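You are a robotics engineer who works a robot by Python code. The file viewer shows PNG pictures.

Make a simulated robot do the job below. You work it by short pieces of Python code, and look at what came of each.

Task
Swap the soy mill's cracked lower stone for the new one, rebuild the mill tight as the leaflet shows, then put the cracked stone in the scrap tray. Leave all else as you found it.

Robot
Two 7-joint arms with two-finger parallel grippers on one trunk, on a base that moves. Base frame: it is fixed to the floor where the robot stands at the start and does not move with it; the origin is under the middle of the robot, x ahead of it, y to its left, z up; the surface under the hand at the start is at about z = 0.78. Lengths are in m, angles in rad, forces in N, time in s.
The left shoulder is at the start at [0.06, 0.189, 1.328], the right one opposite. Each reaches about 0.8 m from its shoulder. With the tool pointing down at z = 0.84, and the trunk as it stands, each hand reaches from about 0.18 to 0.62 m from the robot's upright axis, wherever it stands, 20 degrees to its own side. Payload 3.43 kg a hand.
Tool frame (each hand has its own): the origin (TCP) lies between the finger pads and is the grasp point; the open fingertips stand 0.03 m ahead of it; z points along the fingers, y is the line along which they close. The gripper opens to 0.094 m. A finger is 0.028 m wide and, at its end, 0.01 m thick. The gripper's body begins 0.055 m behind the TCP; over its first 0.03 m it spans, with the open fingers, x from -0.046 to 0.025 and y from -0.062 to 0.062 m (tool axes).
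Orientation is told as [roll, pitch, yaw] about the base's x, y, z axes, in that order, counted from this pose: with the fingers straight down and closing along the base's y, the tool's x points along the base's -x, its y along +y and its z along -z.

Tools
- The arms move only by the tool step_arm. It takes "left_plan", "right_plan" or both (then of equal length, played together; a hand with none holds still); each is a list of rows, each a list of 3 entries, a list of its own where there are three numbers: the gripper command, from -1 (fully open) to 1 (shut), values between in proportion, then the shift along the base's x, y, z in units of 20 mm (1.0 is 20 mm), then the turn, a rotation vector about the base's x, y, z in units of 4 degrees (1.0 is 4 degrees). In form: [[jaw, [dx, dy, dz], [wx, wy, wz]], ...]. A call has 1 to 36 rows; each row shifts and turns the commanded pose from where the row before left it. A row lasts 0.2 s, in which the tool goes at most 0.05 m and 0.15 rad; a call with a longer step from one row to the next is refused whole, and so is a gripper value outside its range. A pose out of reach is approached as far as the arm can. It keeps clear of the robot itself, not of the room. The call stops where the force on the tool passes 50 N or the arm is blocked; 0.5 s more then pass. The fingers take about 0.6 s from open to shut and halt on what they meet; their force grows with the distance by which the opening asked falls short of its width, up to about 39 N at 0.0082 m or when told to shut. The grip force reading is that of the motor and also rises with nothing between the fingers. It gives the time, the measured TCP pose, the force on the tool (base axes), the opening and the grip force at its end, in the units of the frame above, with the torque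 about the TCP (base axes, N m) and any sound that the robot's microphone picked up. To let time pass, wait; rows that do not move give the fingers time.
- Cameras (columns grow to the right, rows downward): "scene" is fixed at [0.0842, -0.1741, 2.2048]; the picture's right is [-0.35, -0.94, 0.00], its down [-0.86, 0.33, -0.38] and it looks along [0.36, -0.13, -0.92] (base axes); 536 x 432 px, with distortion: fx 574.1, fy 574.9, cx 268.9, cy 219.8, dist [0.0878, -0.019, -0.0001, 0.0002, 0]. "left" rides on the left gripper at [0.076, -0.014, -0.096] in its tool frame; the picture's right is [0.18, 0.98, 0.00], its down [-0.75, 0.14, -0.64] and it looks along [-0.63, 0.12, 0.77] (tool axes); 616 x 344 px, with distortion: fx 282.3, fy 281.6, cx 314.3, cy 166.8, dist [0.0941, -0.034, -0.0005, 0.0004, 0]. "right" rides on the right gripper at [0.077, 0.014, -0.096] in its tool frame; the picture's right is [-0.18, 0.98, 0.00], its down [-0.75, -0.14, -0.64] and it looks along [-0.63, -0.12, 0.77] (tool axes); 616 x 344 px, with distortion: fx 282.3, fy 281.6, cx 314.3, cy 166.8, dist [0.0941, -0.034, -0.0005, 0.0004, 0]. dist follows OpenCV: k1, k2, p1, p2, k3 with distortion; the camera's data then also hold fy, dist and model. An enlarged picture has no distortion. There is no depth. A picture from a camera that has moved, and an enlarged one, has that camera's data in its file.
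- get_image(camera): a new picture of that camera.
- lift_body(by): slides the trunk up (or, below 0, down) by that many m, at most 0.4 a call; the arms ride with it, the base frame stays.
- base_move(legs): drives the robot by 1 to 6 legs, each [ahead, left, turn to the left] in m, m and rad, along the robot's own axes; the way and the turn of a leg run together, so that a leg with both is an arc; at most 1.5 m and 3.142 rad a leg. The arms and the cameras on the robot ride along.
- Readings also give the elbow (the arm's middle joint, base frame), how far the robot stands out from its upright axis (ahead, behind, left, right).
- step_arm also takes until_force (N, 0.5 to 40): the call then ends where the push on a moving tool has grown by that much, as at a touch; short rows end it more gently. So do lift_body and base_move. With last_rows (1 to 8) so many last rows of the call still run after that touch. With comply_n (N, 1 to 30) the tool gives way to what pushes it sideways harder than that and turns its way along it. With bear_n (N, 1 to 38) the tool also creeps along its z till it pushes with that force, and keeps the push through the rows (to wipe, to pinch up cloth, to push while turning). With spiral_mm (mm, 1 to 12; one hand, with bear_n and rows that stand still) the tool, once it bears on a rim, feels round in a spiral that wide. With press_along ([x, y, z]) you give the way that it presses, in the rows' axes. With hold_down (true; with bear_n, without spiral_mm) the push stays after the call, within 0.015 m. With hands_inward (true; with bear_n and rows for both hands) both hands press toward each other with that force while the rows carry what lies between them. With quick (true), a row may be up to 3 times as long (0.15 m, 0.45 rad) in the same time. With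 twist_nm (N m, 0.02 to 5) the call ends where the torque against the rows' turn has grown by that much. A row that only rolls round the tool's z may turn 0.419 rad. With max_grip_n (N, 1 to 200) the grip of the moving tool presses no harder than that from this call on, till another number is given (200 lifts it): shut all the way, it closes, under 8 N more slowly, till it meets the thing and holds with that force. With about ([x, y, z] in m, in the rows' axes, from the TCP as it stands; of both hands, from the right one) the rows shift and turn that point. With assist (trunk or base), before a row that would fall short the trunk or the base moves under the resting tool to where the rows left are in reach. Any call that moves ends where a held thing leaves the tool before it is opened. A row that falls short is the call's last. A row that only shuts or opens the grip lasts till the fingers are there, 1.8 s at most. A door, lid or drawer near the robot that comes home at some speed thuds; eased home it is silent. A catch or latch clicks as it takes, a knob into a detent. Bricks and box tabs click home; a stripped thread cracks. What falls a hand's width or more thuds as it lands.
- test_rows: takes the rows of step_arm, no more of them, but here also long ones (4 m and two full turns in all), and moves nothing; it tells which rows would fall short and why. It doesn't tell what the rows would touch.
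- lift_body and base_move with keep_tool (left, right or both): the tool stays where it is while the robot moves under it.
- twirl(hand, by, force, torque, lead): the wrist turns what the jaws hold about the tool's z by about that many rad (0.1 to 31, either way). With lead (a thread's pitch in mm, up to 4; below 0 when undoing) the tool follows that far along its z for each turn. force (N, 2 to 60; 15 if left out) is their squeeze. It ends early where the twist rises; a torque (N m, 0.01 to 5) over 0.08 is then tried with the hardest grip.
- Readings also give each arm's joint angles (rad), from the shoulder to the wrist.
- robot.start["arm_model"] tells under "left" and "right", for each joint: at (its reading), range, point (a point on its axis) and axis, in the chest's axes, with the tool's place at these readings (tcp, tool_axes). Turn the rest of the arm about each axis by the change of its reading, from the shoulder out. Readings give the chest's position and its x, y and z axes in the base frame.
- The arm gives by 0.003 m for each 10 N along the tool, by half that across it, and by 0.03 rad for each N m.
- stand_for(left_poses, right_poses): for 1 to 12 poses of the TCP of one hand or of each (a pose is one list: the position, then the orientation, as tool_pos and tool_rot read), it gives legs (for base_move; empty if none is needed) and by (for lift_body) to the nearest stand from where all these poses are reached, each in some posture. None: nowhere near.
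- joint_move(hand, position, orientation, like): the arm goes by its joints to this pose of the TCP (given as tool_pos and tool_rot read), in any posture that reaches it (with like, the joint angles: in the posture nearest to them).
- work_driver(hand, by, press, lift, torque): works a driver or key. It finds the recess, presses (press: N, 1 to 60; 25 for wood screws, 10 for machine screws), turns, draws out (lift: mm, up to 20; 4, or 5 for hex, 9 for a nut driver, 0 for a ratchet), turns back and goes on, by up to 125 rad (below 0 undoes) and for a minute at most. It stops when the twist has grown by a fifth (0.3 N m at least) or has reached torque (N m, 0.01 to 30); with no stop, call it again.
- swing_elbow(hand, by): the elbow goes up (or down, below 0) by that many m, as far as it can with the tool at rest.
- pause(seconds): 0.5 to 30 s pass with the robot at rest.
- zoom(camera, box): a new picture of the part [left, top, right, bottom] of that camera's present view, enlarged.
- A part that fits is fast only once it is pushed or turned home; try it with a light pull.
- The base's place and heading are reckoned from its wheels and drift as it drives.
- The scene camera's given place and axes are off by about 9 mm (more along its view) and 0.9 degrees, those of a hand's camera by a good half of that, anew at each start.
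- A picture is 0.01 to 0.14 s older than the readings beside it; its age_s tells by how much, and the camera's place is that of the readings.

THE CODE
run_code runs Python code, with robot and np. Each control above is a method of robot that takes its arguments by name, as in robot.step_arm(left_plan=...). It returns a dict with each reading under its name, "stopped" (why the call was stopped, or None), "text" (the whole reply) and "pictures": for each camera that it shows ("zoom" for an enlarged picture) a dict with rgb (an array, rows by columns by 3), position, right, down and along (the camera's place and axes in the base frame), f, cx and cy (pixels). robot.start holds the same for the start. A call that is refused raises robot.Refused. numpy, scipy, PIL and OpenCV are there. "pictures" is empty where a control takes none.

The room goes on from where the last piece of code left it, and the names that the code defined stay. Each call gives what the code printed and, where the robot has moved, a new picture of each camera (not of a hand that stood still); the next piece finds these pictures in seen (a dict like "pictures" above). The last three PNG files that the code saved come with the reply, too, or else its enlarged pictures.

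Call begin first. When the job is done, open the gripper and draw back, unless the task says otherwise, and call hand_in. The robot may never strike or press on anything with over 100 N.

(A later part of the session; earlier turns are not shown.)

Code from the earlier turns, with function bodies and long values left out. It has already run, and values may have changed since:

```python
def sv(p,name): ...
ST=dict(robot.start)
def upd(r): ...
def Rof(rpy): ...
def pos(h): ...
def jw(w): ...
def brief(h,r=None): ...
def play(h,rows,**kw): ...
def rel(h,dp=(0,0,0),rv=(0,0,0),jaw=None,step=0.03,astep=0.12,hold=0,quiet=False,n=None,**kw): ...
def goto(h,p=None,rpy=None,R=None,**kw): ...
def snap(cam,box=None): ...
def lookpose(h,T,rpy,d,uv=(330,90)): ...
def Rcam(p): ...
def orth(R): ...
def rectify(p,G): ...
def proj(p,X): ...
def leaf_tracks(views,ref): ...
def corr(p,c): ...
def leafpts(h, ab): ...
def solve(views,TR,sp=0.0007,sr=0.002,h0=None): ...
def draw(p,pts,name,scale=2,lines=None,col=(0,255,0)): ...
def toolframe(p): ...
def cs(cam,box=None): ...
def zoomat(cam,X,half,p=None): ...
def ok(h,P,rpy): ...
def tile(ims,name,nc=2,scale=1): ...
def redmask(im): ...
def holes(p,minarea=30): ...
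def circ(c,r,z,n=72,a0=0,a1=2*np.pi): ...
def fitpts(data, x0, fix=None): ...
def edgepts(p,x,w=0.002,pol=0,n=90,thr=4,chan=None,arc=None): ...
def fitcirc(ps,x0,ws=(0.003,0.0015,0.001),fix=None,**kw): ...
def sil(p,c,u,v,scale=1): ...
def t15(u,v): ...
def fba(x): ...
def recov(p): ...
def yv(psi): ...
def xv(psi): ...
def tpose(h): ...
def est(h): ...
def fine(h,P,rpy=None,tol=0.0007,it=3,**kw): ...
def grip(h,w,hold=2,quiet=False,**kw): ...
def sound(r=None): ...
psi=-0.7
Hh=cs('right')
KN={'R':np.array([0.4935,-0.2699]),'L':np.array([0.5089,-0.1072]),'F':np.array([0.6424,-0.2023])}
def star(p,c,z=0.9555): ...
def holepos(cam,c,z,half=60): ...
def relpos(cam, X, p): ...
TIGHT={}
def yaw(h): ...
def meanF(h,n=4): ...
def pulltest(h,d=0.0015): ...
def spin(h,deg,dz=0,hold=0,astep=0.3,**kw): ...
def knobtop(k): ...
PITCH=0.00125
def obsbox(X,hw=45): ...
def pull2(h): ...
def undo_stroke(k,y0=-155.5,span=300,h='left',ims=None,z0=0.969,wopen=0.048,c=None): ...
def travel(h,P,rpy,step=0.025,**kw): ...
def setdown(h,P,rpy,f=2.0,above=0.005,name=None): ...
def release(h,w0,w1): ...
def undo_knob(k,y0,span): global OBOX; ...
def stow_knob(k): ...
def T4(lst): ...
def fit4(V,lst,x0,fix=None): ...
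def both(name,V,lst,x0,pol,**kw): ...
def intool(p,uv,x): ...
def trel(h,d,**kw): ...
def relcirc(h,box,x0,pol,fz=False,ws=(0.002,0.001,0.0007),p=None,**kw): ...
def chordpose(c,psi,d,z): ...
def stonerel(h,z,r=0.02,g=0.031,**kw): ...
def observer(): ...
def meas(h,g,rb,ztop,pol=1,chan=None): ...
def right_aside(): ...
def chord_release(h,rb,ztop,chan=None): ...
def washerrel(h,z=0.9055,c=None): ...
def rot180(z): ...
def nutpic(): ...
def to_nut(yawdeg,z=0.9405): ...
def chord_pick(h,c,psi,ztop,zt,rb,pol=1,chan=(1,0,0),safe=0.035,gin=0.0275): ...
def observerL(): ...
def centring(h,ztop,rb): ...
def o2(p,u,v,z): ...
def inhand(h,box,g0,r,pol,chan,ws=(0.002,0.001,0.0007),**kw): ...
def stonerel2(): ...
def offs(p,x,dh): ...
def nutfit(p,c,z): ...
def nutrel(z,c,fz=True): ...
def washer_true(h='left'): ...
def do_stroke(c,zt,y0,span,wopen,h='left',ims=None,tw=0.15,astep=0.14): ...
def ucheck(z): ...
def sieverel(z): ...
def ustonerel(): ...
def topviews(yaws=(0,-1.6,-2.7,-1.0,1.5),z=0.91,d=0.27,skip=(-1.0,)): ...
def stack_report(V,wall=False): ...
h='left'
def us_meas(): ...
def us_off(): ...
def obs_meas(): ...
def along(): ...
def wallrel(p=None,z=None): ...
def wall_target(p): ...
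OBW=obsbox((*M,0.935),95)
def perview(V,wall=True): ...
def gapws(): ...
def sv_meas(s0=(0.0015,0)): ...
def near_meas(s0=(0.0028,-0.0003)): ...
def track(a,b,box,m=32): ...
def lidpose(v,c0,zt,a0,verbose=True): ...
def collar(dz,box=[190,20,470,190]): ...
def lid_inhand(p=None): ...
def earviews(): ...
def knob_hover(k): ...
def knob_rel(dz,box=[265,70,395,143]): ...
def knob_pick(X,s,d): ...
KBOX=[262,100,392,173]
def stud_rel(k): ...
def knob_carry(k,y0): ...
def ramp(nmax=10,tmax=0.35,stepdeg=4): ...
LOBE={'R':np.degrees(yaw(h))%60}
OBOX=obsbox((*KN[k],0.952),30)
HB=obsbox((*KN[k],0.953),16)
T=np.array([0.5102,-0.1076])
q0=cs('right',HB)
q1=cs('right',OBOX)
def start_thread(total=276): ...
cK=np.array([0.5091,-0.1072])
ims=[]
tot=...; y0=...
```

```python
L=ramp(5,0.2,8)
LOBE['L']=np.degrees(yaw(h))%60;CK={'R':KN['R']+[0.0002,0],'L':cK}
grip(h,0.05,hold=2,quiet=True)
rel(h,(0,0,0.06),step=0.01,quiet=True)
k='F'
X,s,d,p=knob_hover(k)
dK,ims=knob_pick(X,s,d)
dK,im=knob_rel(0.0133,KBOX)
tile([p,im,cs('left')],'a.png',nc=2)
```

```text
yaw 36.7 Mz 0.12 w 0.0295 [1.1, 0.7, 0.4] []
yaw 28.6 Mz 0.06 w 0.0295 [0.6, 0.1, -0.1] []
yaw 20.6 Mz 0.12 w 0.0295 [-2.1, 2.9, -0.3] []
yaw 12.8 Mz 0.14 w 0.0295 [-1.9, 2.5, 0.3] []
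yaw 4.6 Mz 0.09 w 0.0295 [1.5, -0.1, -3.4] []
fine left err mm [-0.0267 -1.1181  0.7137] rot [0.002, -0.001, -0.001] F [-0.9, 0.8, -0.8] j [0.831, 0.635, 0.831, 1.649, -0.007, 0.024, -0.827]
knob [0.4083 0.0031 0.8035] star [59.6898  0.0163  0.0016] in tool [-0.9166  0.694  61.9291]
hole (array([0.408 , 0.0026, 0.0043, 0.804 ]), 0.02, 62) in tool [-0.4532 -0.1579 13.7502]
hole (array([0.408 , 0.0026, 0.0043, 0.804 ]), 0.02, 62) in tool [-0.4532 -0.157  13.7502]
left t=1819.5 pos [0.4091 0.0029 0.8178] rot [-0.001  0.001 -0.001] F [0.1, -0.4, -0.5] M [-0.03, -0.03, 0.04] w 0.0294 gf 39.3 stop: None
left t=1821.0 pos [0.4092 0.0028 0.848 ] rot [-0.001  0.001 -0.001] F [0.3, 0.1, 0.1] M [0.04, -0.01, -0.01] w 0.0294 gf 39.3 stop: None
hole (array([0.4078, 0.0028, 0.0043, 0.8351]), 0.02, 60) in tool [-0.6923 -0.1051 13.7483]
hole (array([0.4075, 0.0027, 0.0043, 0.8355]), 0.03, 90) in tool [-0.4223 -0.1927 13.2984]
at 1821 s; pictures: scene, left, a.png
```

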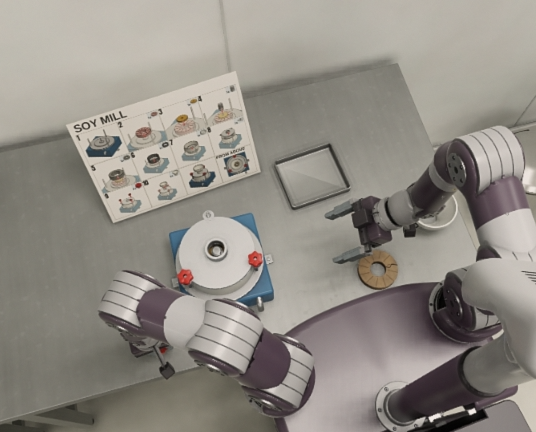

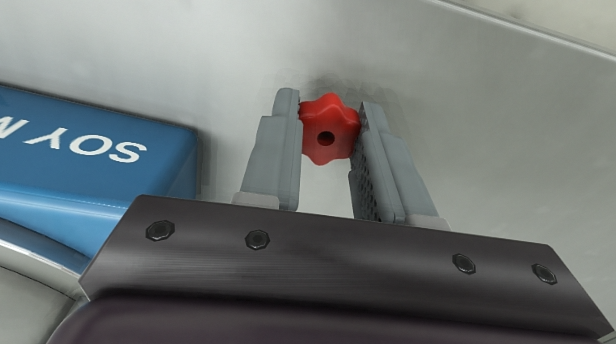

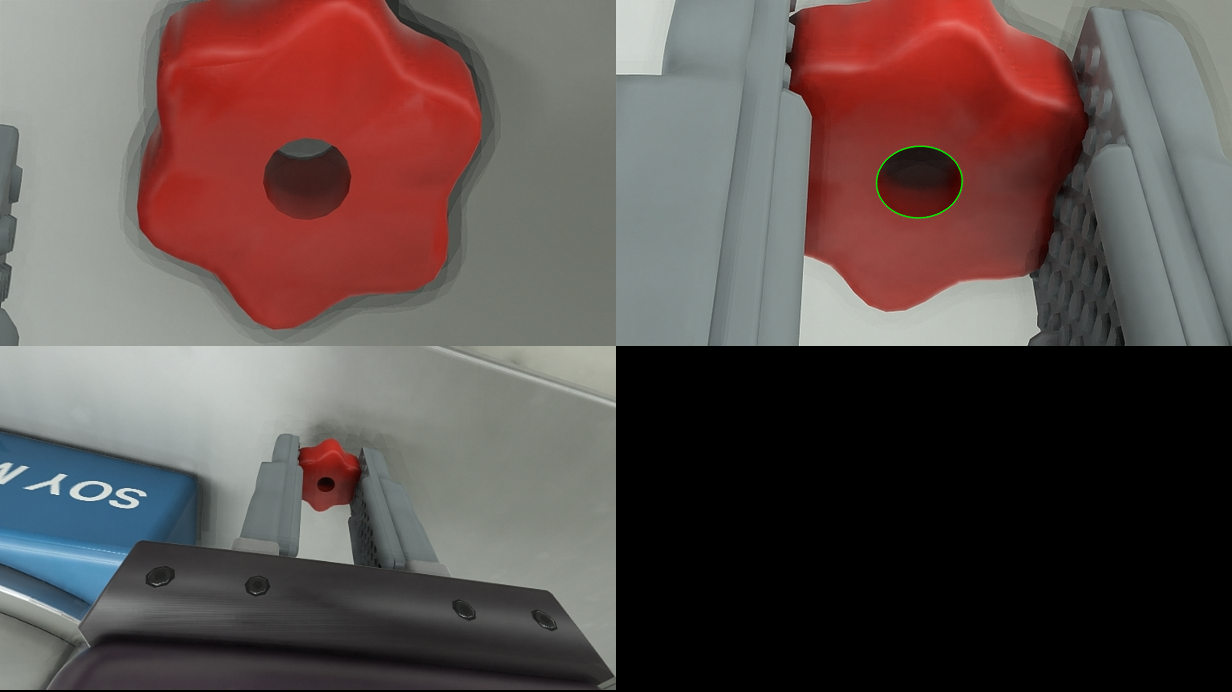

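```python
y0=140
T=knob_carry(k,y0)
ds,im2=stud_rel(k)
tp,tR=tpose(h);Ts=(tp+tR@ds)[:2];print('stud seen',Ts,'KN',KN[k])
off=(Rof((0,0,np.radians(y0)))@np.array([dK[0],dK[1],0]))[:2]
T=0.6*Ts+0.4*(KN[k]+[0.0004,0])-off;print(T)
OBOX=obsbox((*KN[k],0.952),30);HB=obsbox((*KN[k],0.953),16)
fine(h,(*T,0.9915),(0,0,np.radians(y0)),tol=0.0004,it=4)
q0=cs('right',HB)
r=rel(h,(0,0,-0.012),step=0.0008,until_force=3)
print(est(h),meanF(h));q1=cs('right',OBOX)
tile([im2,q0,q1,cs('left')],'a.png',nc=2)
```

```text
fine left err mm [-0.7532  0.3828  0.4979] rot [-0.001, 0.004, 2.441] F [0.4, 0.5, -0.7] j [0.037, 0.487, 0.595, 1.351, 0.002, 0.703, 2.403]
stud (array([ 0.6414, -0.2026,  0.003 ,  0.9495]), 0.13, 89) in tool [-0.1703 -0.0618 70.7959]
stud seen [ 0.6414 -0.2026] KN [ 0.6424 -0.2023]
[ 0.6421 -0.2029]
fine left err mm [-0.9831 -0.7783  0.5498] rot [-0.003, 0.005, 2.44] F [-1.1, 0.0, -0.2] j [0.031, 0.543, 0.618, 1.332, 0.002, 0.646, 2.407]
left t=1835.4 pos [ 0.6431 -0.2032  0.9891] rot [-0.003  0.005  2.44 ] F [-0.1, 1.5, -0.9] M [0.01, -0.04, 0.01] w 0.0296 gf 38.4 stop: stopped in row 9 (left hand): the force on the tool changed by as much as was asked; the commanded pose now lies on the row's line, as far along as the tool got
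[ 0.6424 -0.2042  0.9884] (array([-0.4, -0.7,  0. ]), array([ 0.02, -0.02, -0.01]))
at 1836 s; pictures: scene, left, a.png
```

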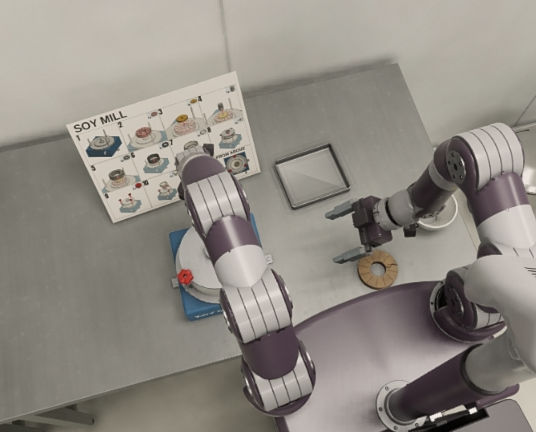

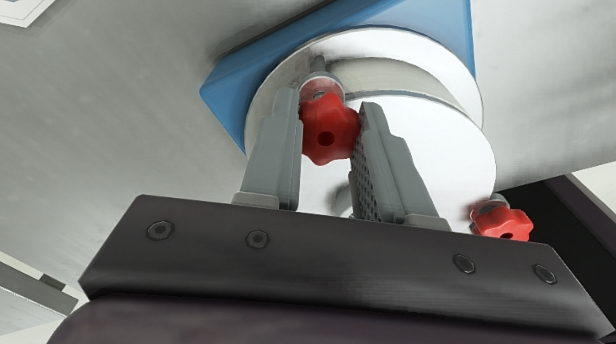

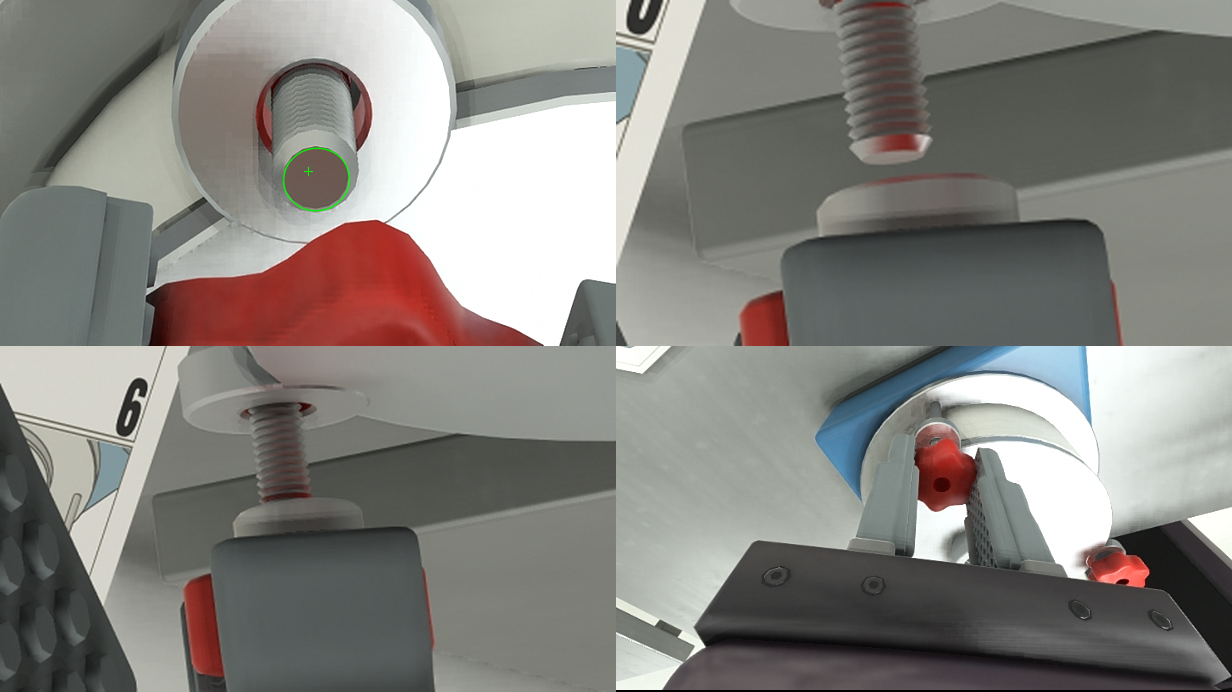

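```python
rel(h,(0,0,0.003),quiet=True)
T=np.array([0.6439,-0.2040])
fine(h,(*T,0.9915),(0,0,np.radians(y0)),tol=0.0004,it=4)
q0=cs('right',HB)
r=rel(h,(0,0,-0.012),step=0.0008,until_force=3)
print(est(h),meanF(h));q1=cs('right',OBOX)
tile([q0,q1],'a.png',nc=2)
```

```text
fine left err mm [-1.0989  0.7344 -0.1574] rot [-0.001, 0.002, 2.442] F [0.8, -0.4, -0.1] j [0.033, 0.552, 0.614, 1.323, 0.002, 0.649, 2.405]
left t=1842.4 pos [ 0.6442 -0.2039  0.9791] rot [-0.001  0.002  2.442] F [0.2, 0.2, -0.2] M [-0.01, 0.01, -0.02] w 0.0296 gf 38.5 stop: None
[ 0.6445 -0.2041  0.9788] (array([ 0.2,  0.3, -0.2]), array([-0.02,  0.  , -0.04]))
at 1843 s; pictures: scene, left, a.png
```

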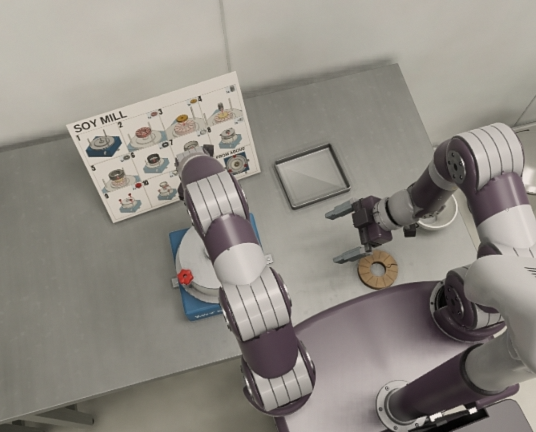

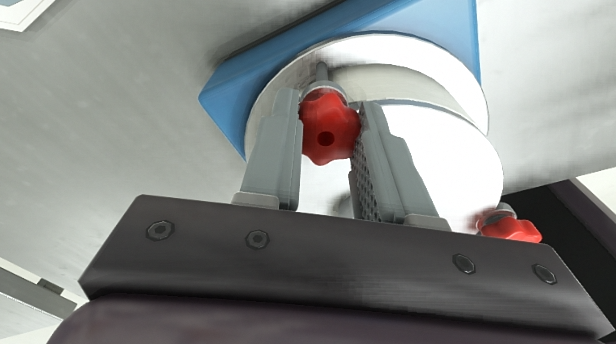

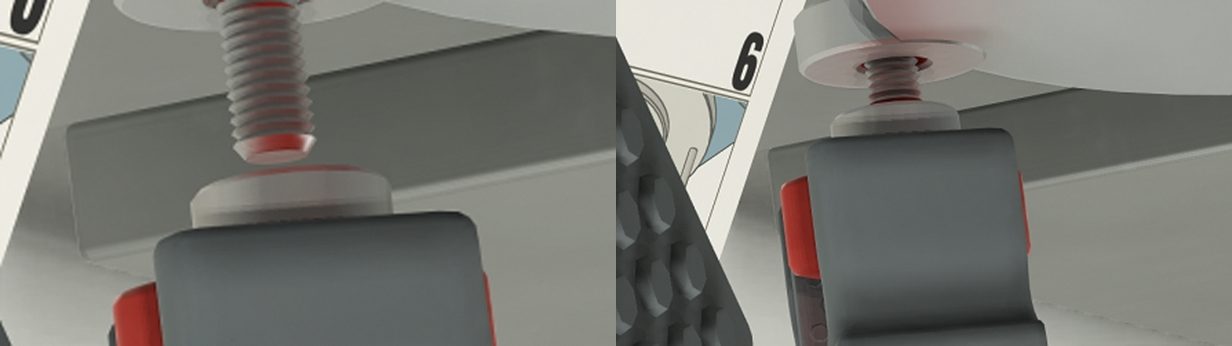

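```python
def start_thread(total=276):
    r=rel(h,(0,0,-0.007),step=0.0007,until_force=3.5)
    print(est(h),meanF(h));q0=cs('right',OBOX)
    assert est(h)[2]<0.977
    rel(h,(0,0,-0.0012),hold=3)
    Z=[]
    for i in range(3):
        ab=[*(-0.0009*xv(yaw(h))),0.0]
        r=rel(h,(0,0,-PITCH*total/3/360),rv=(0,0,-np.radians(total/3)),astep=0.12,hold=2,twist_nm=0.15,about=ab);Z.append(est(h)[:2])
        if r['stopped']: break
    q1=cs('right',OBOX);return [q0,q1],np.mean(Z,0)
ims,cK=start_thread(276);print(cK)
fr=pull2(h);print(fr);assert not fr[0]
rel(h,(0,0,-fr[2]-0.0007),hold=2,quiet=True)
tile(ims,'a.png',nc=2)
```

```text
left t=1845.0 pos [ 0.6455 -0.2043  0.977 ] rot [ 0.003 -0.001  2.442] F [1.7, 3.4, 1.1] M [-0.17, 0.08, 0.05] w 0.0296 gf 38.6 stop: stopped in row 6 (left hand): the force on the tool changed by as much as was asked; the commanded pose now lies on the row's line, as far along as the tool got
[ 0.645  -0.2036  0.977 ] (array([1.1, 1.1, 0. ]), array([-0.33,  0.11, -0.03]))
Traceback (most recent call last):
  File "code164", line 12, in <module>
    ims,cK=start_thread(276);print(cK)
           ~~~~~~~~~~~~^^^^^
  File "code164", line 4, in start_thread
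    assert est(h)[2]<0.977
           ^^^^^^^^^^^^^^^
AssertionError
at 1846 s; pictures: scene, left, 2486_zoom.png
```

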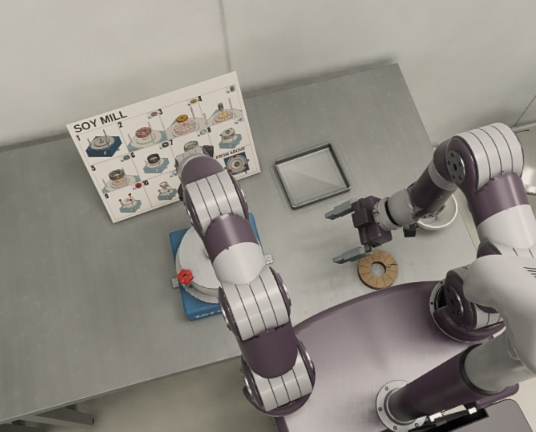

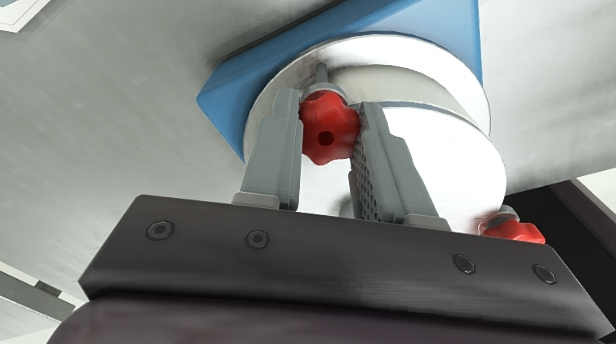

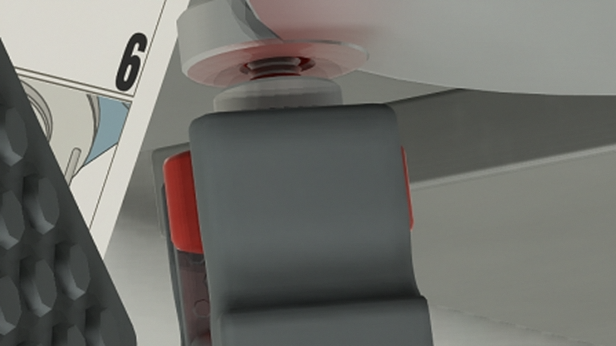

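```python
rel(h,(0,0,-0.0012),hold=3)
Z=[]
for i in range(3):
    ab=[*(-0.0007*xv(yaw(h))),0.0]
    r=rel(h,(0,0,-PITCH*92/360),rv=(0,0,-np.radians(92)),astep=0.12,hold=2,twist_nm=0.15,about=ab);Z.append(est(h)[:2])
    if r['stopped']: break
cK=np.mean(Z,0);print(cK)
q1=cs('right',OBOX)
fr=pull2(h);print(fr)
rel(h,(0,0,-fr[2]-0.0005),hold=2)
tile([q1,cs('left',KBOX)],'a.png',nc=2)
```

```text
left t=1846.7 pos [ 0.6455 -0.2043  0.977 ] rot [ 0.003 -0.001  2.442] F [1.1, 1.9, 3.5] M [-0.29, 0.09, -0.01] w 0.0296 gf 39.2 stop: None
left t=1850.0 pos [ 0.6426 -0.2043  0.9768] rot [ 0.003 -0.001  0.838] F [-2.6, -0.1, 0.3] M [0.1, 0.13, 0.02] w 0.0296 gf 39.3 stop: None
left t=1853.3 pos [ 0.6422 -0.2015  0.9761] rot [ 0.002  0.001 -0.762] F [-2.7, 3.9, -1.4] M [0.1, 0.04, -0.03] w 0.0296 gf 38.6 stop: None
left t=1856.6 pos [ 0.645  -0.2021  0.9762] rot [ 0.     0.005 -2.372] F [-1.8, 3.1, 1.2] M [0.03, -0.05, 0.03] w 0.0296 gf 39.2 stop: None
[ 0.643 -0.202]
(False, [-4.6], 0.002)
left t=1858.4 pos [ 0.645  -0.2021  0.9762] rot [ 0.     0.005 -2.374] F [-0.7, 7.1, -0.2] M [0.01, -0.03, 0.01] w 0.0296 gf 39.0 stop: None
at 1858 s; pictures: scene, left, a.png
```

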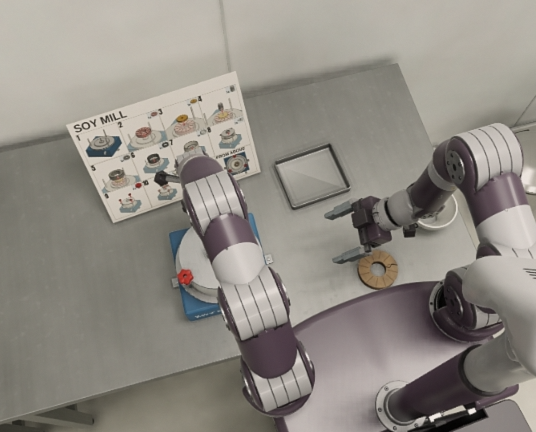

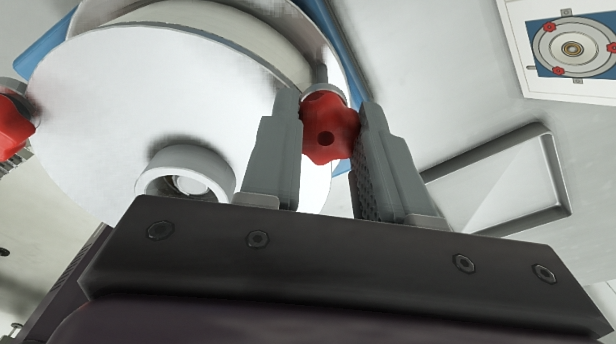

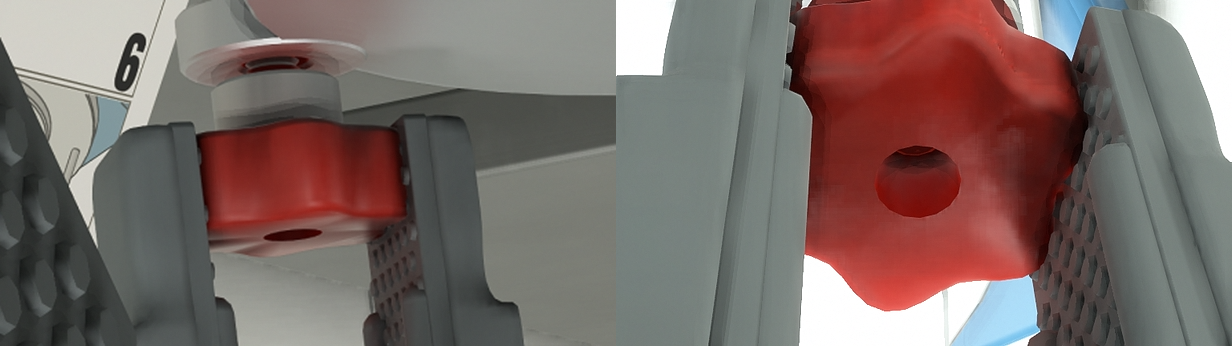

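```python
cK=np.array([0.6428,-0.2023]);CK['F']=cK;ims=[];tot=276
for i in range(4):
    yy=np.degrees(yaw(h));y0=yy+240 if yy+240<146 else yy+180
    t,st=do_stroke(cK,0.973-0.0005*i,y0,240,0.042,ims=ims,tw=0.12,astep=0.13);tot+=t
    if st: break
print(tot,meanF(h))
tile(ims,'a.png',nc=2)
```

```text
turned 240.4 yaw -136.4 [ 0.6429 -0.2013  0.9722] [4.0, 3.5, 0.0] [0.02, 0.03, 0.04] 0.0295 0.0295 []
turned 240.0 yaw -136.5 [ 0.6438 -0.2025  0.9703] [0.7, 0.5, -0.3] [0.03, -0.1, -0.03] 0.0292 0.0292 []
turned 240.2 yaw -137.1 [ 0.6416 -0.2041  0.9723] [-1.0, -3.6, -0.3] [0.0, -0.03, 0.04] 0.0292 0.0292 []
left t=1911.4 pos [ 0.6439 -0.2027  0.971 ] rot [ 0.002 -0.002  0.416] F [1.3, 1.7, 0.5] M [0.02, -0.05, -0.06] w 0.0293 gf 38.8 stop: stopped in row 12 (left hand): the torque grew by the amount asked; the commanded pose is now the measured one
turned 79.1 yaw 23.8 [ 0.6439 -0.2027  0.971 ] [1.3, 1.7, 0.5] [0.02, -0.05, -0.06] 0.0293 0.0293 ['stopped in row 12 (left hand): the torque grew by the amount asked; the commanded pose is now the measured one']
1075.67719466409 (array([1.9, 2. , 0.3]), array([ 0.  , -0.06, -0.09]))
at 1912 s; pictures: scene, left, a.png
```

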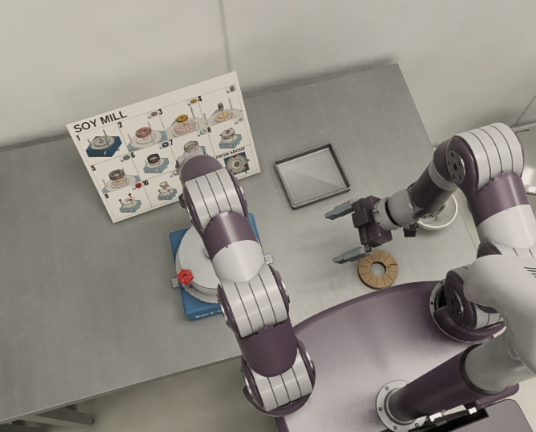

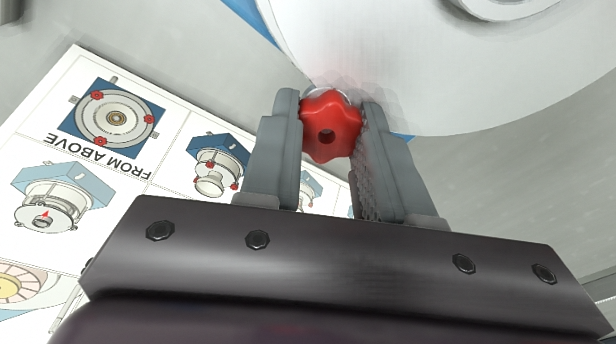

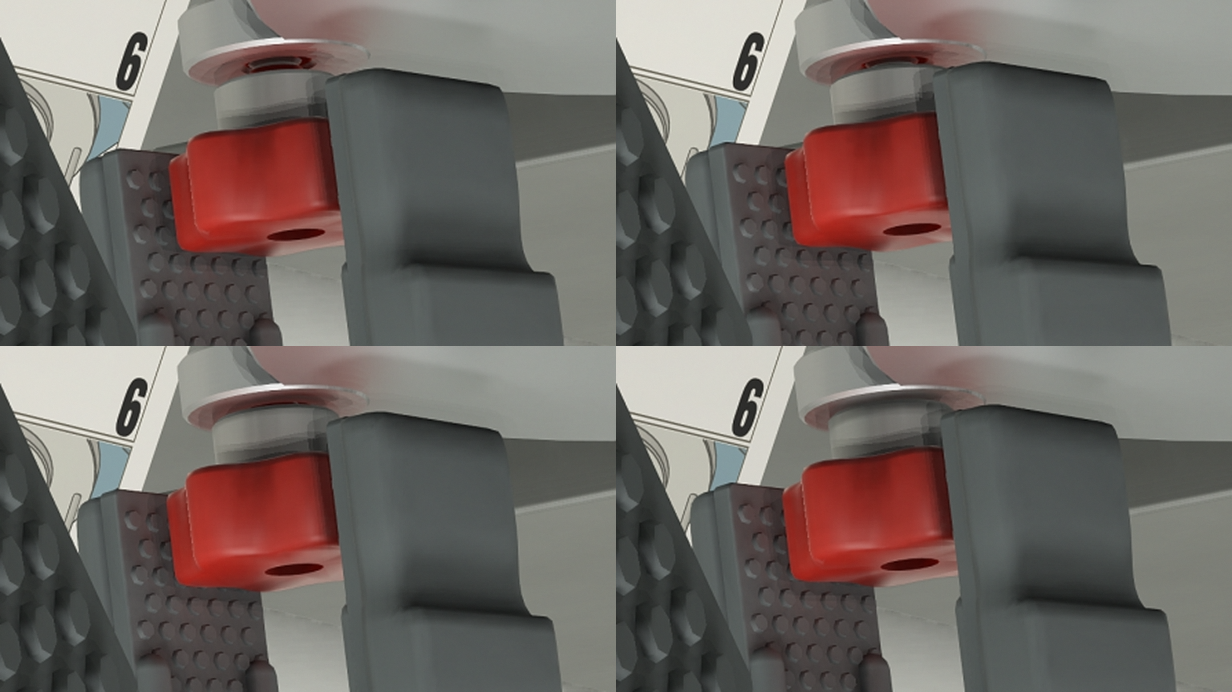

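```python
def ramp(nmax=10,tmax=0.35,stepdeg=4,hold=7):
    L=[]
    for i in range(nmax):
        r=rel(h,(0,0,-PITCH*stepdeg/360),rv=(0,0,-np.radians(stepdeg)),n=3,hold=hold,quiet=True)
        L.append((np.degrees(yaw(h)),ST['left_moment'][2],ST['left_grip_width']))
        print('yaw %.1f Mz %.2f w %.4f'%L[-1],ST['left_force'],[s for s in sound() if 'joints' not in s])
        if L[-1][1]>tmax or L[-1][2]>0.0312: break
    return L
L=ramp(12,0.25,8)
sv(cs('left',KBOX)['rgb'],'a.png')
```

```text
yaw 16.2 Mz 0.06 w 0.0293 [-0.3, -1.7, 0.4] []
yaw 8.2 Mz 0.07 w 0.0293 [-1.8, -0.9, 0.1] []
yaw 0.1 Mz 0.08 w 0.0293 [0.1, -1.2, -0.3] []
yaw -7.8 Mz 0.09 w 0.0293 [-0.4, -2.2, -0.7] []
yaw -15.9 Mz 0.09 w 0.0293 [-0.9, -2.2, -0.8] []
yaw -23.8 Mz 0.06 w 0.0293 [-0.7, -1.2, -0.3] []
yaw -31.9 Mz 0.11 w 0.0293 [-0.8, -2.3, 0.8] []
yaw -39.8 Mz 0.11 w 0.0293 [-0.9, -1.8, 1.3] []
yaw -48.1 Mz 0.12 w 0.0293 [-0.7, -2.1, -1.2] []
yaw -56.0 Mz 0.16 w 0.0293 [0.2, -2.0, -0.1] []
yaw -63.8 Mz 0.15 w 0.0293 [-1.4, -2.3, -0.5] []
yaw -71.8 Mz 0.16 w 0.0293 [-0.7, -1.4, -0.4] []
at 1937 s; pictures: scene, left, a.png
```

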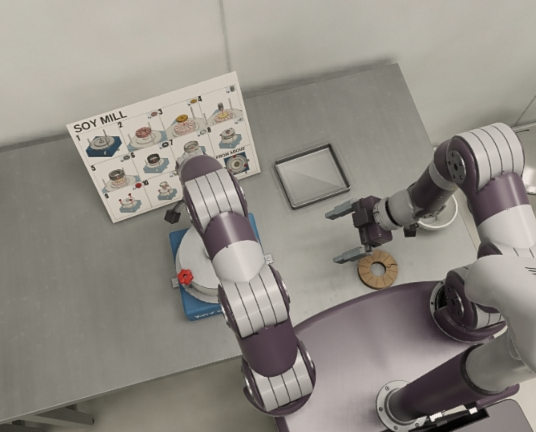

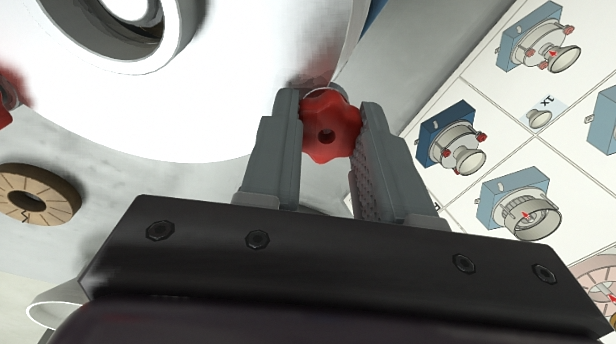

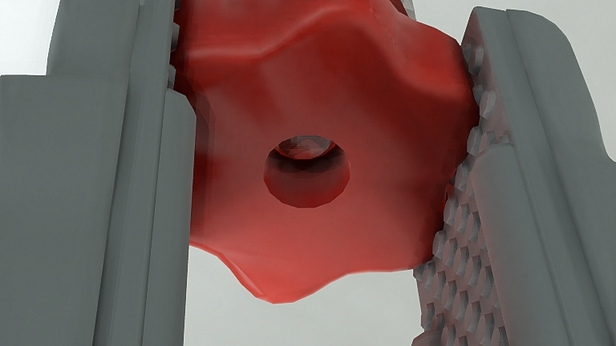

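```python
L=ramp(5,0.215,8,hold=10)
sv(cs('left',KBOX)['rgb'],'a.png')
```

```text
yaw -79.8 Mz 0.13 w 0.0293 [-3.4, -1.1, 0.3] []
yaw -87.8 Mz 0.13 w 0.0293 [-1.2, -0.8, -0.3] []
yaw -95.7 Mz 0.15 w 0.0293 [-2.9, -0.6, 0.4] []
yaw -103.9 Mz 0.20 w 0.0293 [-3.2, -0.2, 0.5] []
yaw -111.7 Mz 0.16 w 0.0293 [-5.0, 0.1, -0.2] []
at 1951 s; pictures: scene, left, a.png
```

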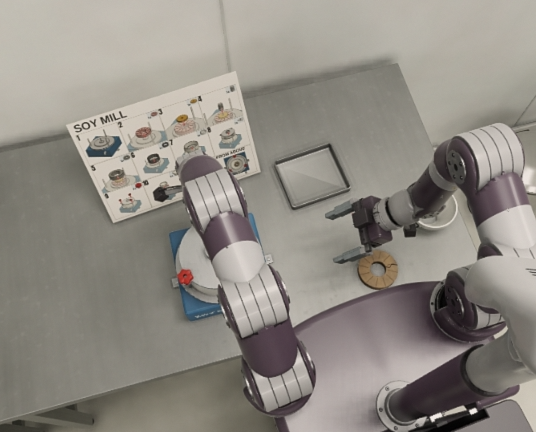

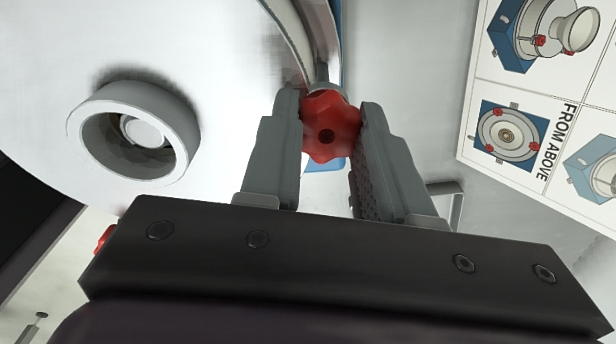

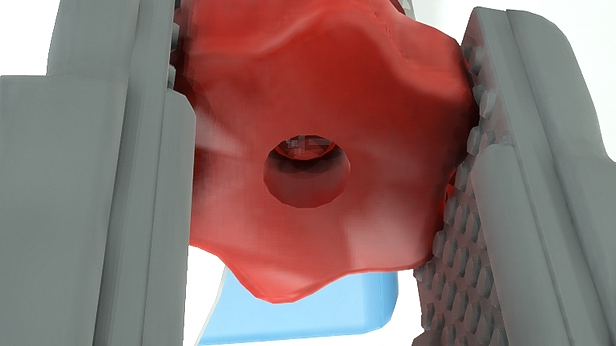

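```python
LOBE['F']=np.degrees(yaw(h))%60
def goto_knob(k,ytarget):
    grip(h,0.05,hold=2,quiet=True)
    rel(h,(0,0,1.025-pos(h)[2]),step=0.01,quiet=True)
    y=LOBE[k]+60*np.round((ytarget-LOBE[k])/60)
    travel(h,(*CK[k],1.025),(0,0,0))
    travel(h,(*CK[k],1.015),(0,0,np.radians(y)),hold=1)
    X,p=holepos('left',CK[k],0.9566,50);s=star(p,X[:2]);print('knob',X,'star',s,'expected',LOBE[k])
    fine(h,(*CK[k],0.995),(0,0,np.radians(y)),it=2)
    r=rel(h,(0,0,-0.024),step=0.004,until_force=3,hold=1,quiet=True);assert not r['stopped']
    fine(h,(*CK[k],0.971),(0,0,np.radians(y)),it=2)
    grip(h,0.036,hold=2,quiet=True);grip(h,None,hold=3)
    return p
p=goto_knob('R',60)
L=ramp(9,0.22,10,hold=6)
tile([p,cs('left',KBOX)],'a.png')
```

```text
knob [ 0.4935 -0.2709  0.9566] star [43.7408  0.017   0.0016] expected 43.38422394120613
fine left err mm [-0.4746  0.2002 -0.3987] rot [-0.002, -0.001, 0.757] F [0.2, 0.0, -0.1] j [-0.178, 0.173, 0.757, 1.904, -0.007, 0.305, 0.941]
fine left err mm [ 0.5733  0.0404 -0.5644] rot [-0.002, -0.001, 0.757] F [-0.3, 0.7, -0.8] j [-0.178, 0.241, 0.794, 1.864, -0.01, 0.241, 0.944]
left t=1966.2 pos [ 0.495  -0.27    0.9707] rot [ 0.    -0.001  0.757] F [0.1, -1.0, 0.9] M [0.01, 0.0, 0.07] w 0.0294 gf 38.9 stop: None
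yaw 33.6 Mz 0.13 w 0.0294 [0.9, 2.1, -1.6] []
yaw 23.4 Mz 0.09 w 0.0294 [0.6, 2.4, -0.2] []
yaw 13.8 Mz 0.11 w 0.0294 [1.4, 1.3, -0.7] []
yaw 3.9 Mz 0.18 w 0.0294 [-0.6, -1.0, 0.9] []
yaw -6.2 Mz 0.21 w 0.0294 [3.0, -1.6, 0.9] []
yaw -16.2 Mz 0.23 w 0.0294 [2.6, -1.8, 1.5] []
at 1978 s; pictures: scene, left, a.png
```

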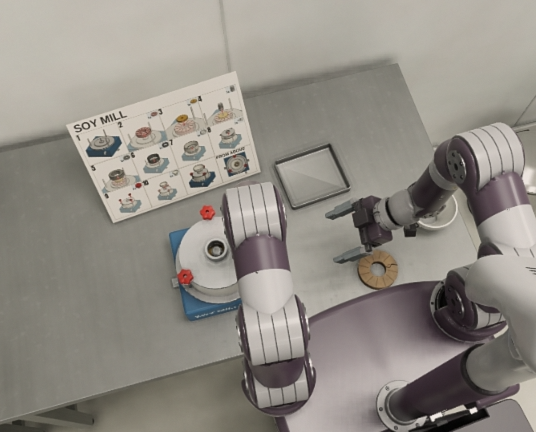

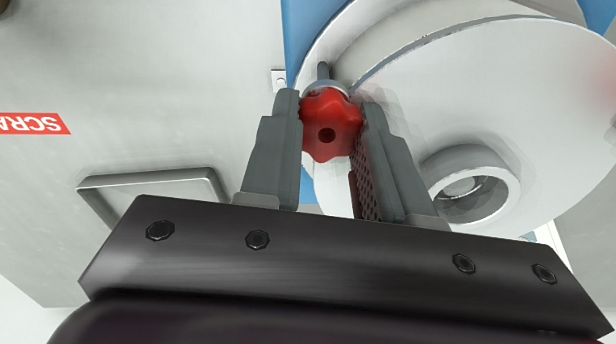

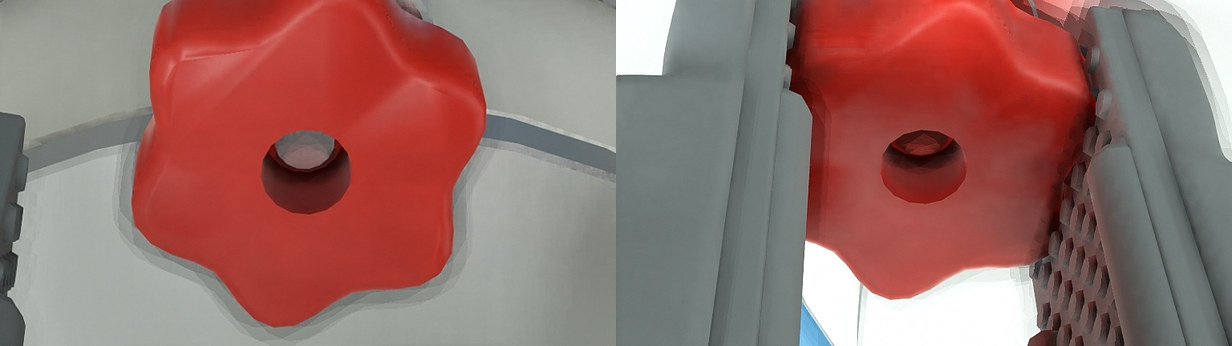

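```python
LOBE['R']=np.degrees(yaw(h))%60
p=goto_knob('L',60)
L=ramp(9,0.22,10,hold=6)
tile([p,cs('left',KBOX)],'a.png')
```

```text
knob [ 0.5092 -0.1065  0.9566] star [4.409  0.017  0.0015] expected 4.583662361046586
fine left err mm [ 0.0465 -0.6492  0.4655] rot [0.001, -0.002, 1.131] F [-0.7, -0.7, 0.4] j [0.351, 0.262, 0.696, 1.813, -0.007, 0.368, 0.785]
fine left err mm [-0.0223  0.4011 -0.9329] rot [0.005, 0.0, 1.12] F [0.0, -0.3, 0.3] j [0.351, 0.326, 0.73, 1.778, -0.009, 0.307, 0.777]
left t=1990.7 pos [ 0.509  -0.1083  0.9713] rot [-0.007 -0.001  1.121] F [4.7, -1.9, -0.4] M [0.0, -0.07, -0.01] w 0.0292 gf 38.9 stop: None
yaw 54.5 Mz 0.09 w 0.0292 [2.7, -1.2, -0.2] []
yaw 44.7 Mz 0.17 w 0.0292 [3.3, -1.1, 0.1] []
yaw 34.8 Mz 0.19 w 0.0292 [7.2, -2.1, 0.7] []
yaw 24.9 Mz 0.16 w 0.0292 [5.6, -1.7, 0.1] []
yaw 14.8 Mz 0.22 w 0.0292 [4.8, -2.6, -0.9] []
yaw 5.0 Mz 0.20 w 0.0292 [5.4, -1.9, 0.4] []
yaw -5.2 Mz 0.24 w 0.0292 [5.4, -1.9, -0.4] []
at 2004 s; pictures: scene, left, a.png
```

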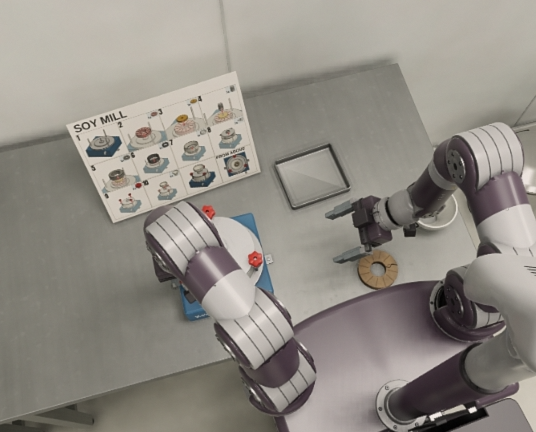

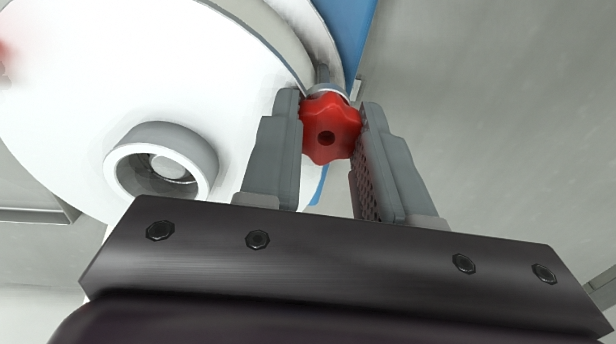

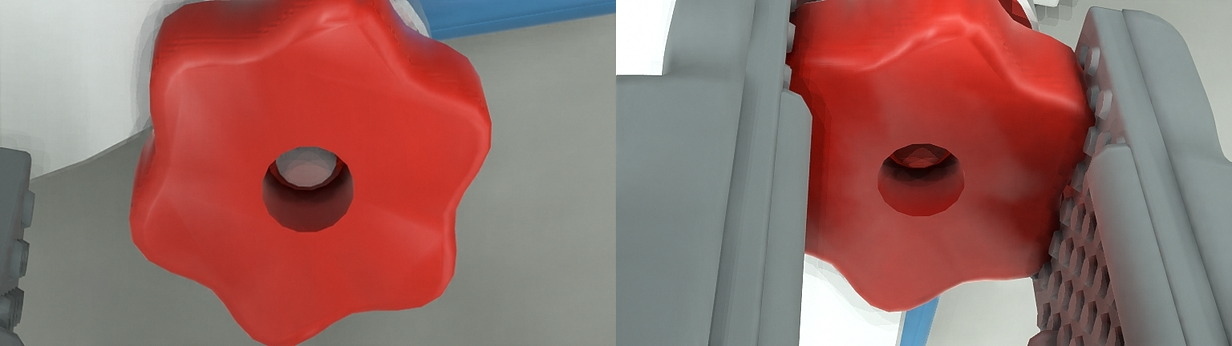

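```python
LOBE['L']=np.degrees(yaw(h))%60
p=goto_knob('F',10)
L=ramp(4,0.2,5,hold=6)
print([meanF(h,2)[1][2] for i in range(4)])
tile([p,cs('left',KBOX)],'a.png')
```

```text
knob [ 0.6415 -0.2031  0.9566] star [9.4625 0.0167 0.0015] expected 8.273229949489476
fine left err mm [-0.5786  0.7181  0.2652] rot [-0.003, 0.001, 0.146] F [-0.6, 0.5, 0.2] j [0.038, 0.595, 0.504, 1.405, 0.005, 0.634, 0.101]
fine left err mm [-1.2505  0.2753 -0.5767] rot [0.006, -0.001, 0.144] F [-0.4, 0.6, 0.7] j [0.033, 0.642, 0.525, 1.388, -0.009, 0.583, 0.117]
left t=2016.7 pos [ 0.6422 -0.2018  0.9711] rot [ 0.004 -0.002  0.14 ] F [-2.3, -0.7, 0.2] M [-0.01, 0.02, 0.02] w 0.0297 gf 39.7 stop: None
yaw 3.7 Mz 0.25 w 0.0297 [-1.2, -0.9, 0.4] []
[np.float64(0.2), np.float64(0.18), np.float64(0.19), np.float64(0.14)]
at 2021 s; pictures: scene, left, a.png
```

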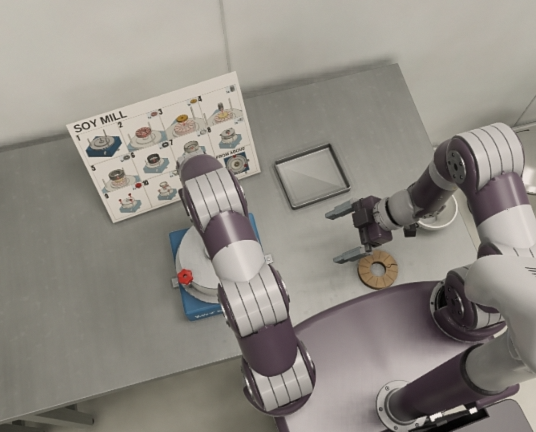

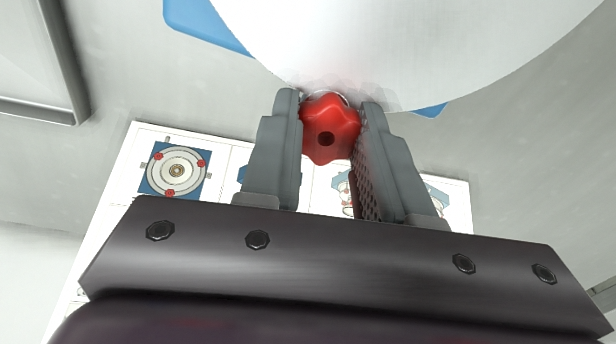

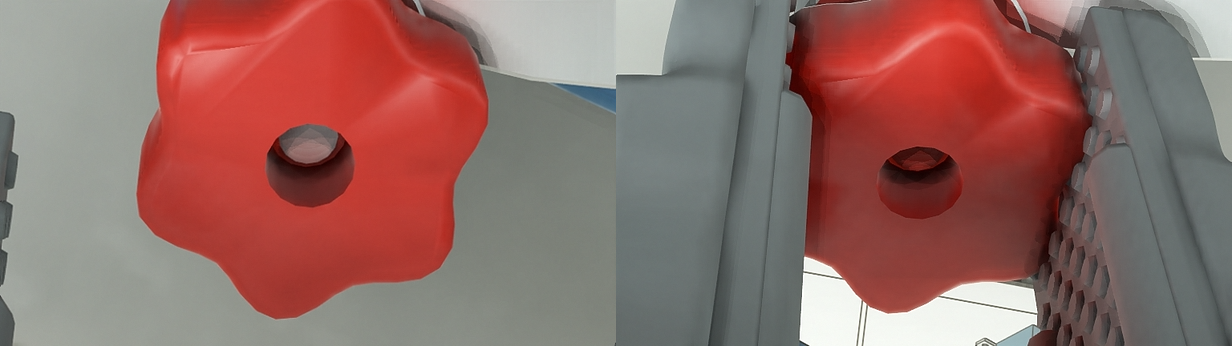

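```python
LOBE['F']=np.degrees(yaw(h))%60
p=goto_knob('R',40)
L=ramp(4,0.29,8,hold=4);LOBE['R']=np.degrees(yaw(h))%60
p=goto_knob('L',50)
L=ramp(3,0.29,8,hold=4);LOBE['L']=np.degrees(yaw(h))%60
grip(h,0.05,hold=2,quiet=True)
rel(h,(0,0,1.04-pos(h)[2]),step=0.01,quiet=True)
ims=[cs('right',OBW)]+[cs('right',obsbox((*KN[k],0.942),24)) for k in 'RLF']
tile(ims,'a.png',nc=2)
print(type(TIGHT), [ (k, type(v)) for k,v in TIGHT.items()] if isinstance(TIGHT,dict) else len(TIGHT))
```

```text
knob [ 0.4934 -0.2714  0.9566] star [44.2669  0.0168  0.0015] expected 43.84259017731078
fine left err mm [-0.1033  0.251  -0.5743] rot [-0.005, 0.0, 0.769] F [-0.2, -0.7, -0.2] j [-0.175, 0.188, 0.735, 1.925, 0.009, 0.288, 0.934]
fine left err mm [0.8917 0.7614 0.0739] rot [0.004, 0.005, 0.76] F [1.6, -0.1, -0.7] j [-0.176, 0.265, 0.761, 1.878, 0.003, 0.243, 0.93]
left t=2033.2 pos [ 0.4955 -0.27    0.9705] rot [-0.001  0.002  0.761] F [-0.3, 0.1, 0.4] M [0.0, -0.04, 0.01] w 0.0294 gf 39.8 stop: None
yaw 36.2 Mz 0.31 w 0.0294 [-1.5, -4.1, 0.6] []
knob [ 0.5087 -0.1079  0.9566] star [54.9731  0.0168  0.0016] expected 54.84337984382259
fine left err mm [0.8455 0.8569 0.5126] rot [-0.002, -0.004, 0.958] F [0.7, 0.7, 0.9] j [0.353, 0.271, 0.679, 1.827, -0.003, 0.358, 0.606]
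fine left err mm [-0.825  -0.2378  1.3706] rot [-0.002, 0.002, 0.957] F [0.1, 0.5, -0.2] j [0.353, 0.335, 0.709, 1.794, 0.009, 0.304, 0.593]
left t=2047.9 pos [ 0.5097 -0.1083  0.9719] rot [-0.002  0.003  0.957] F [1.9, -1.3, 0.6] M [-0.02, -0.04, 0.0] w 0.0295 gf 39.1 stop: None
yaw 47.4 Mz 0.31 w 0.0295 [0.6, 0.0, 1.0] []
<class 'dict'> [('R', <class 'tuple'>), ('L', <class 'tuple'>), ('F', <class 'tuple'>)]
at 2052 s; pictures: scene, left, a.png
```

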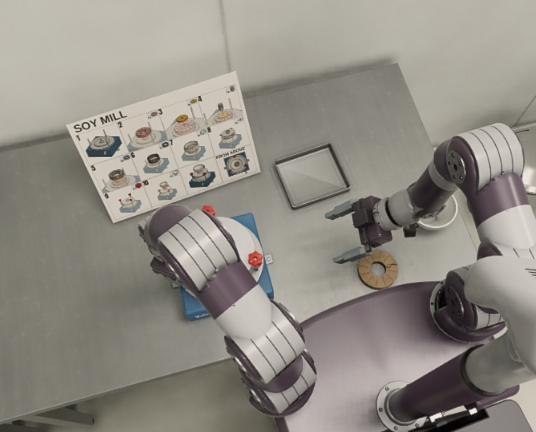

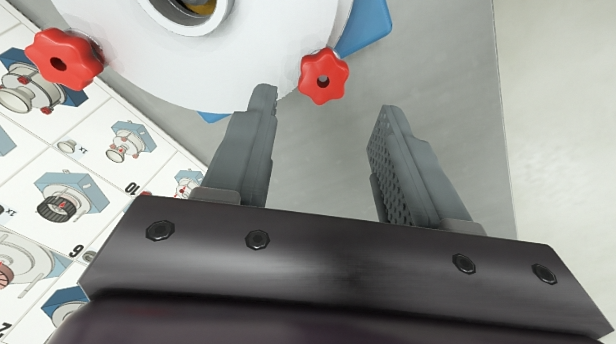

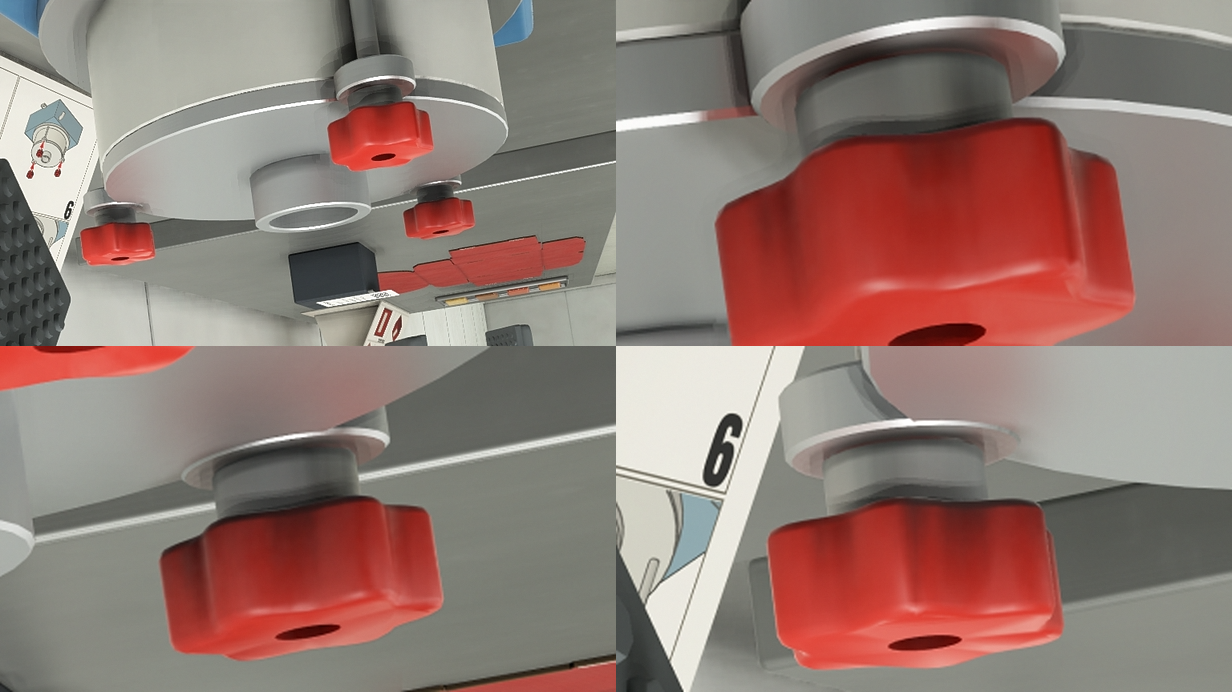

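```python
travel('left',(0.5,-0.08,1.06),(0,0,0),jaw=-1)
travel('left',(0.45,0.0,1.06),(0,-0.3,-0.6))
travel('right',(0.52,-0.66,1.06),(0,0,0))
r=robot.lift_body(by=0.08);upd(r);print(r['text'][:200],ST['chest position'])
observerL()
h='right'
Hc=np.array([0.499,-0.7455])
Ph=np.array([*(Hc-0.0577*yv(psi)),0.878]);print(Ph)
for P in [Ph,Ph+[0,0,0.1],Ph+[0,0,0.2],(0.5114,-0.2369,1.08),(0.5114,-0.2369,1.03)]: print(P,ok(h,P,(0,0,psi)))
travel(h,Ph+[0,0,0.11],(0,0,psi),jaw=jw(0.028),hold=1)
A=cs('right')
draw(A,[],'a.png',2,[circ(Hc,0.060,0.864),circ(Hc,0.057,0.864)])
sv(Hh['rgb'],'b.png')
```

```text
time: 2060.6
left_tool_pos: [0.4515, -0.0008, 1.1391]
left_tool_rot: [-0.003, -0.299, -0.598]
left_force: [-1.0, 0.3, -0.3]
left_moment: [-0.02, 0.0, 0.0]
left_grip_width: 0.0942
left_grip_force: 0.0
 [0.1481, -0.4073, 1.3029]
[0.4125 0.0106 1.0346]
left t=2062.4 pos [0.4127 0.0104 1.0352] rot [ 0.006 -0.752 -1.093] F [-0.8, -0.4, 0.3] M [-0.01, -0.02, 0.01] w 0.0942 gf 0.1 stop: None
[1.194, 0.724, 0.564, 1.559, 0.681, 0.965, -2.876]
[ 0.4618 -0.7896  0.878 ]
[ 0.4618 -0.7896  0.878 ] True
[ 0.4618 -0.7896  0.978 ] True
[ 0.4618 -0.7896  1.078 ] True
(0.5114, -0.2369, 1.08) True
(0.5114, -0.2369, 1.03) True
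at 2065 s; pictures: scene, right, left, a.png, b.png
```

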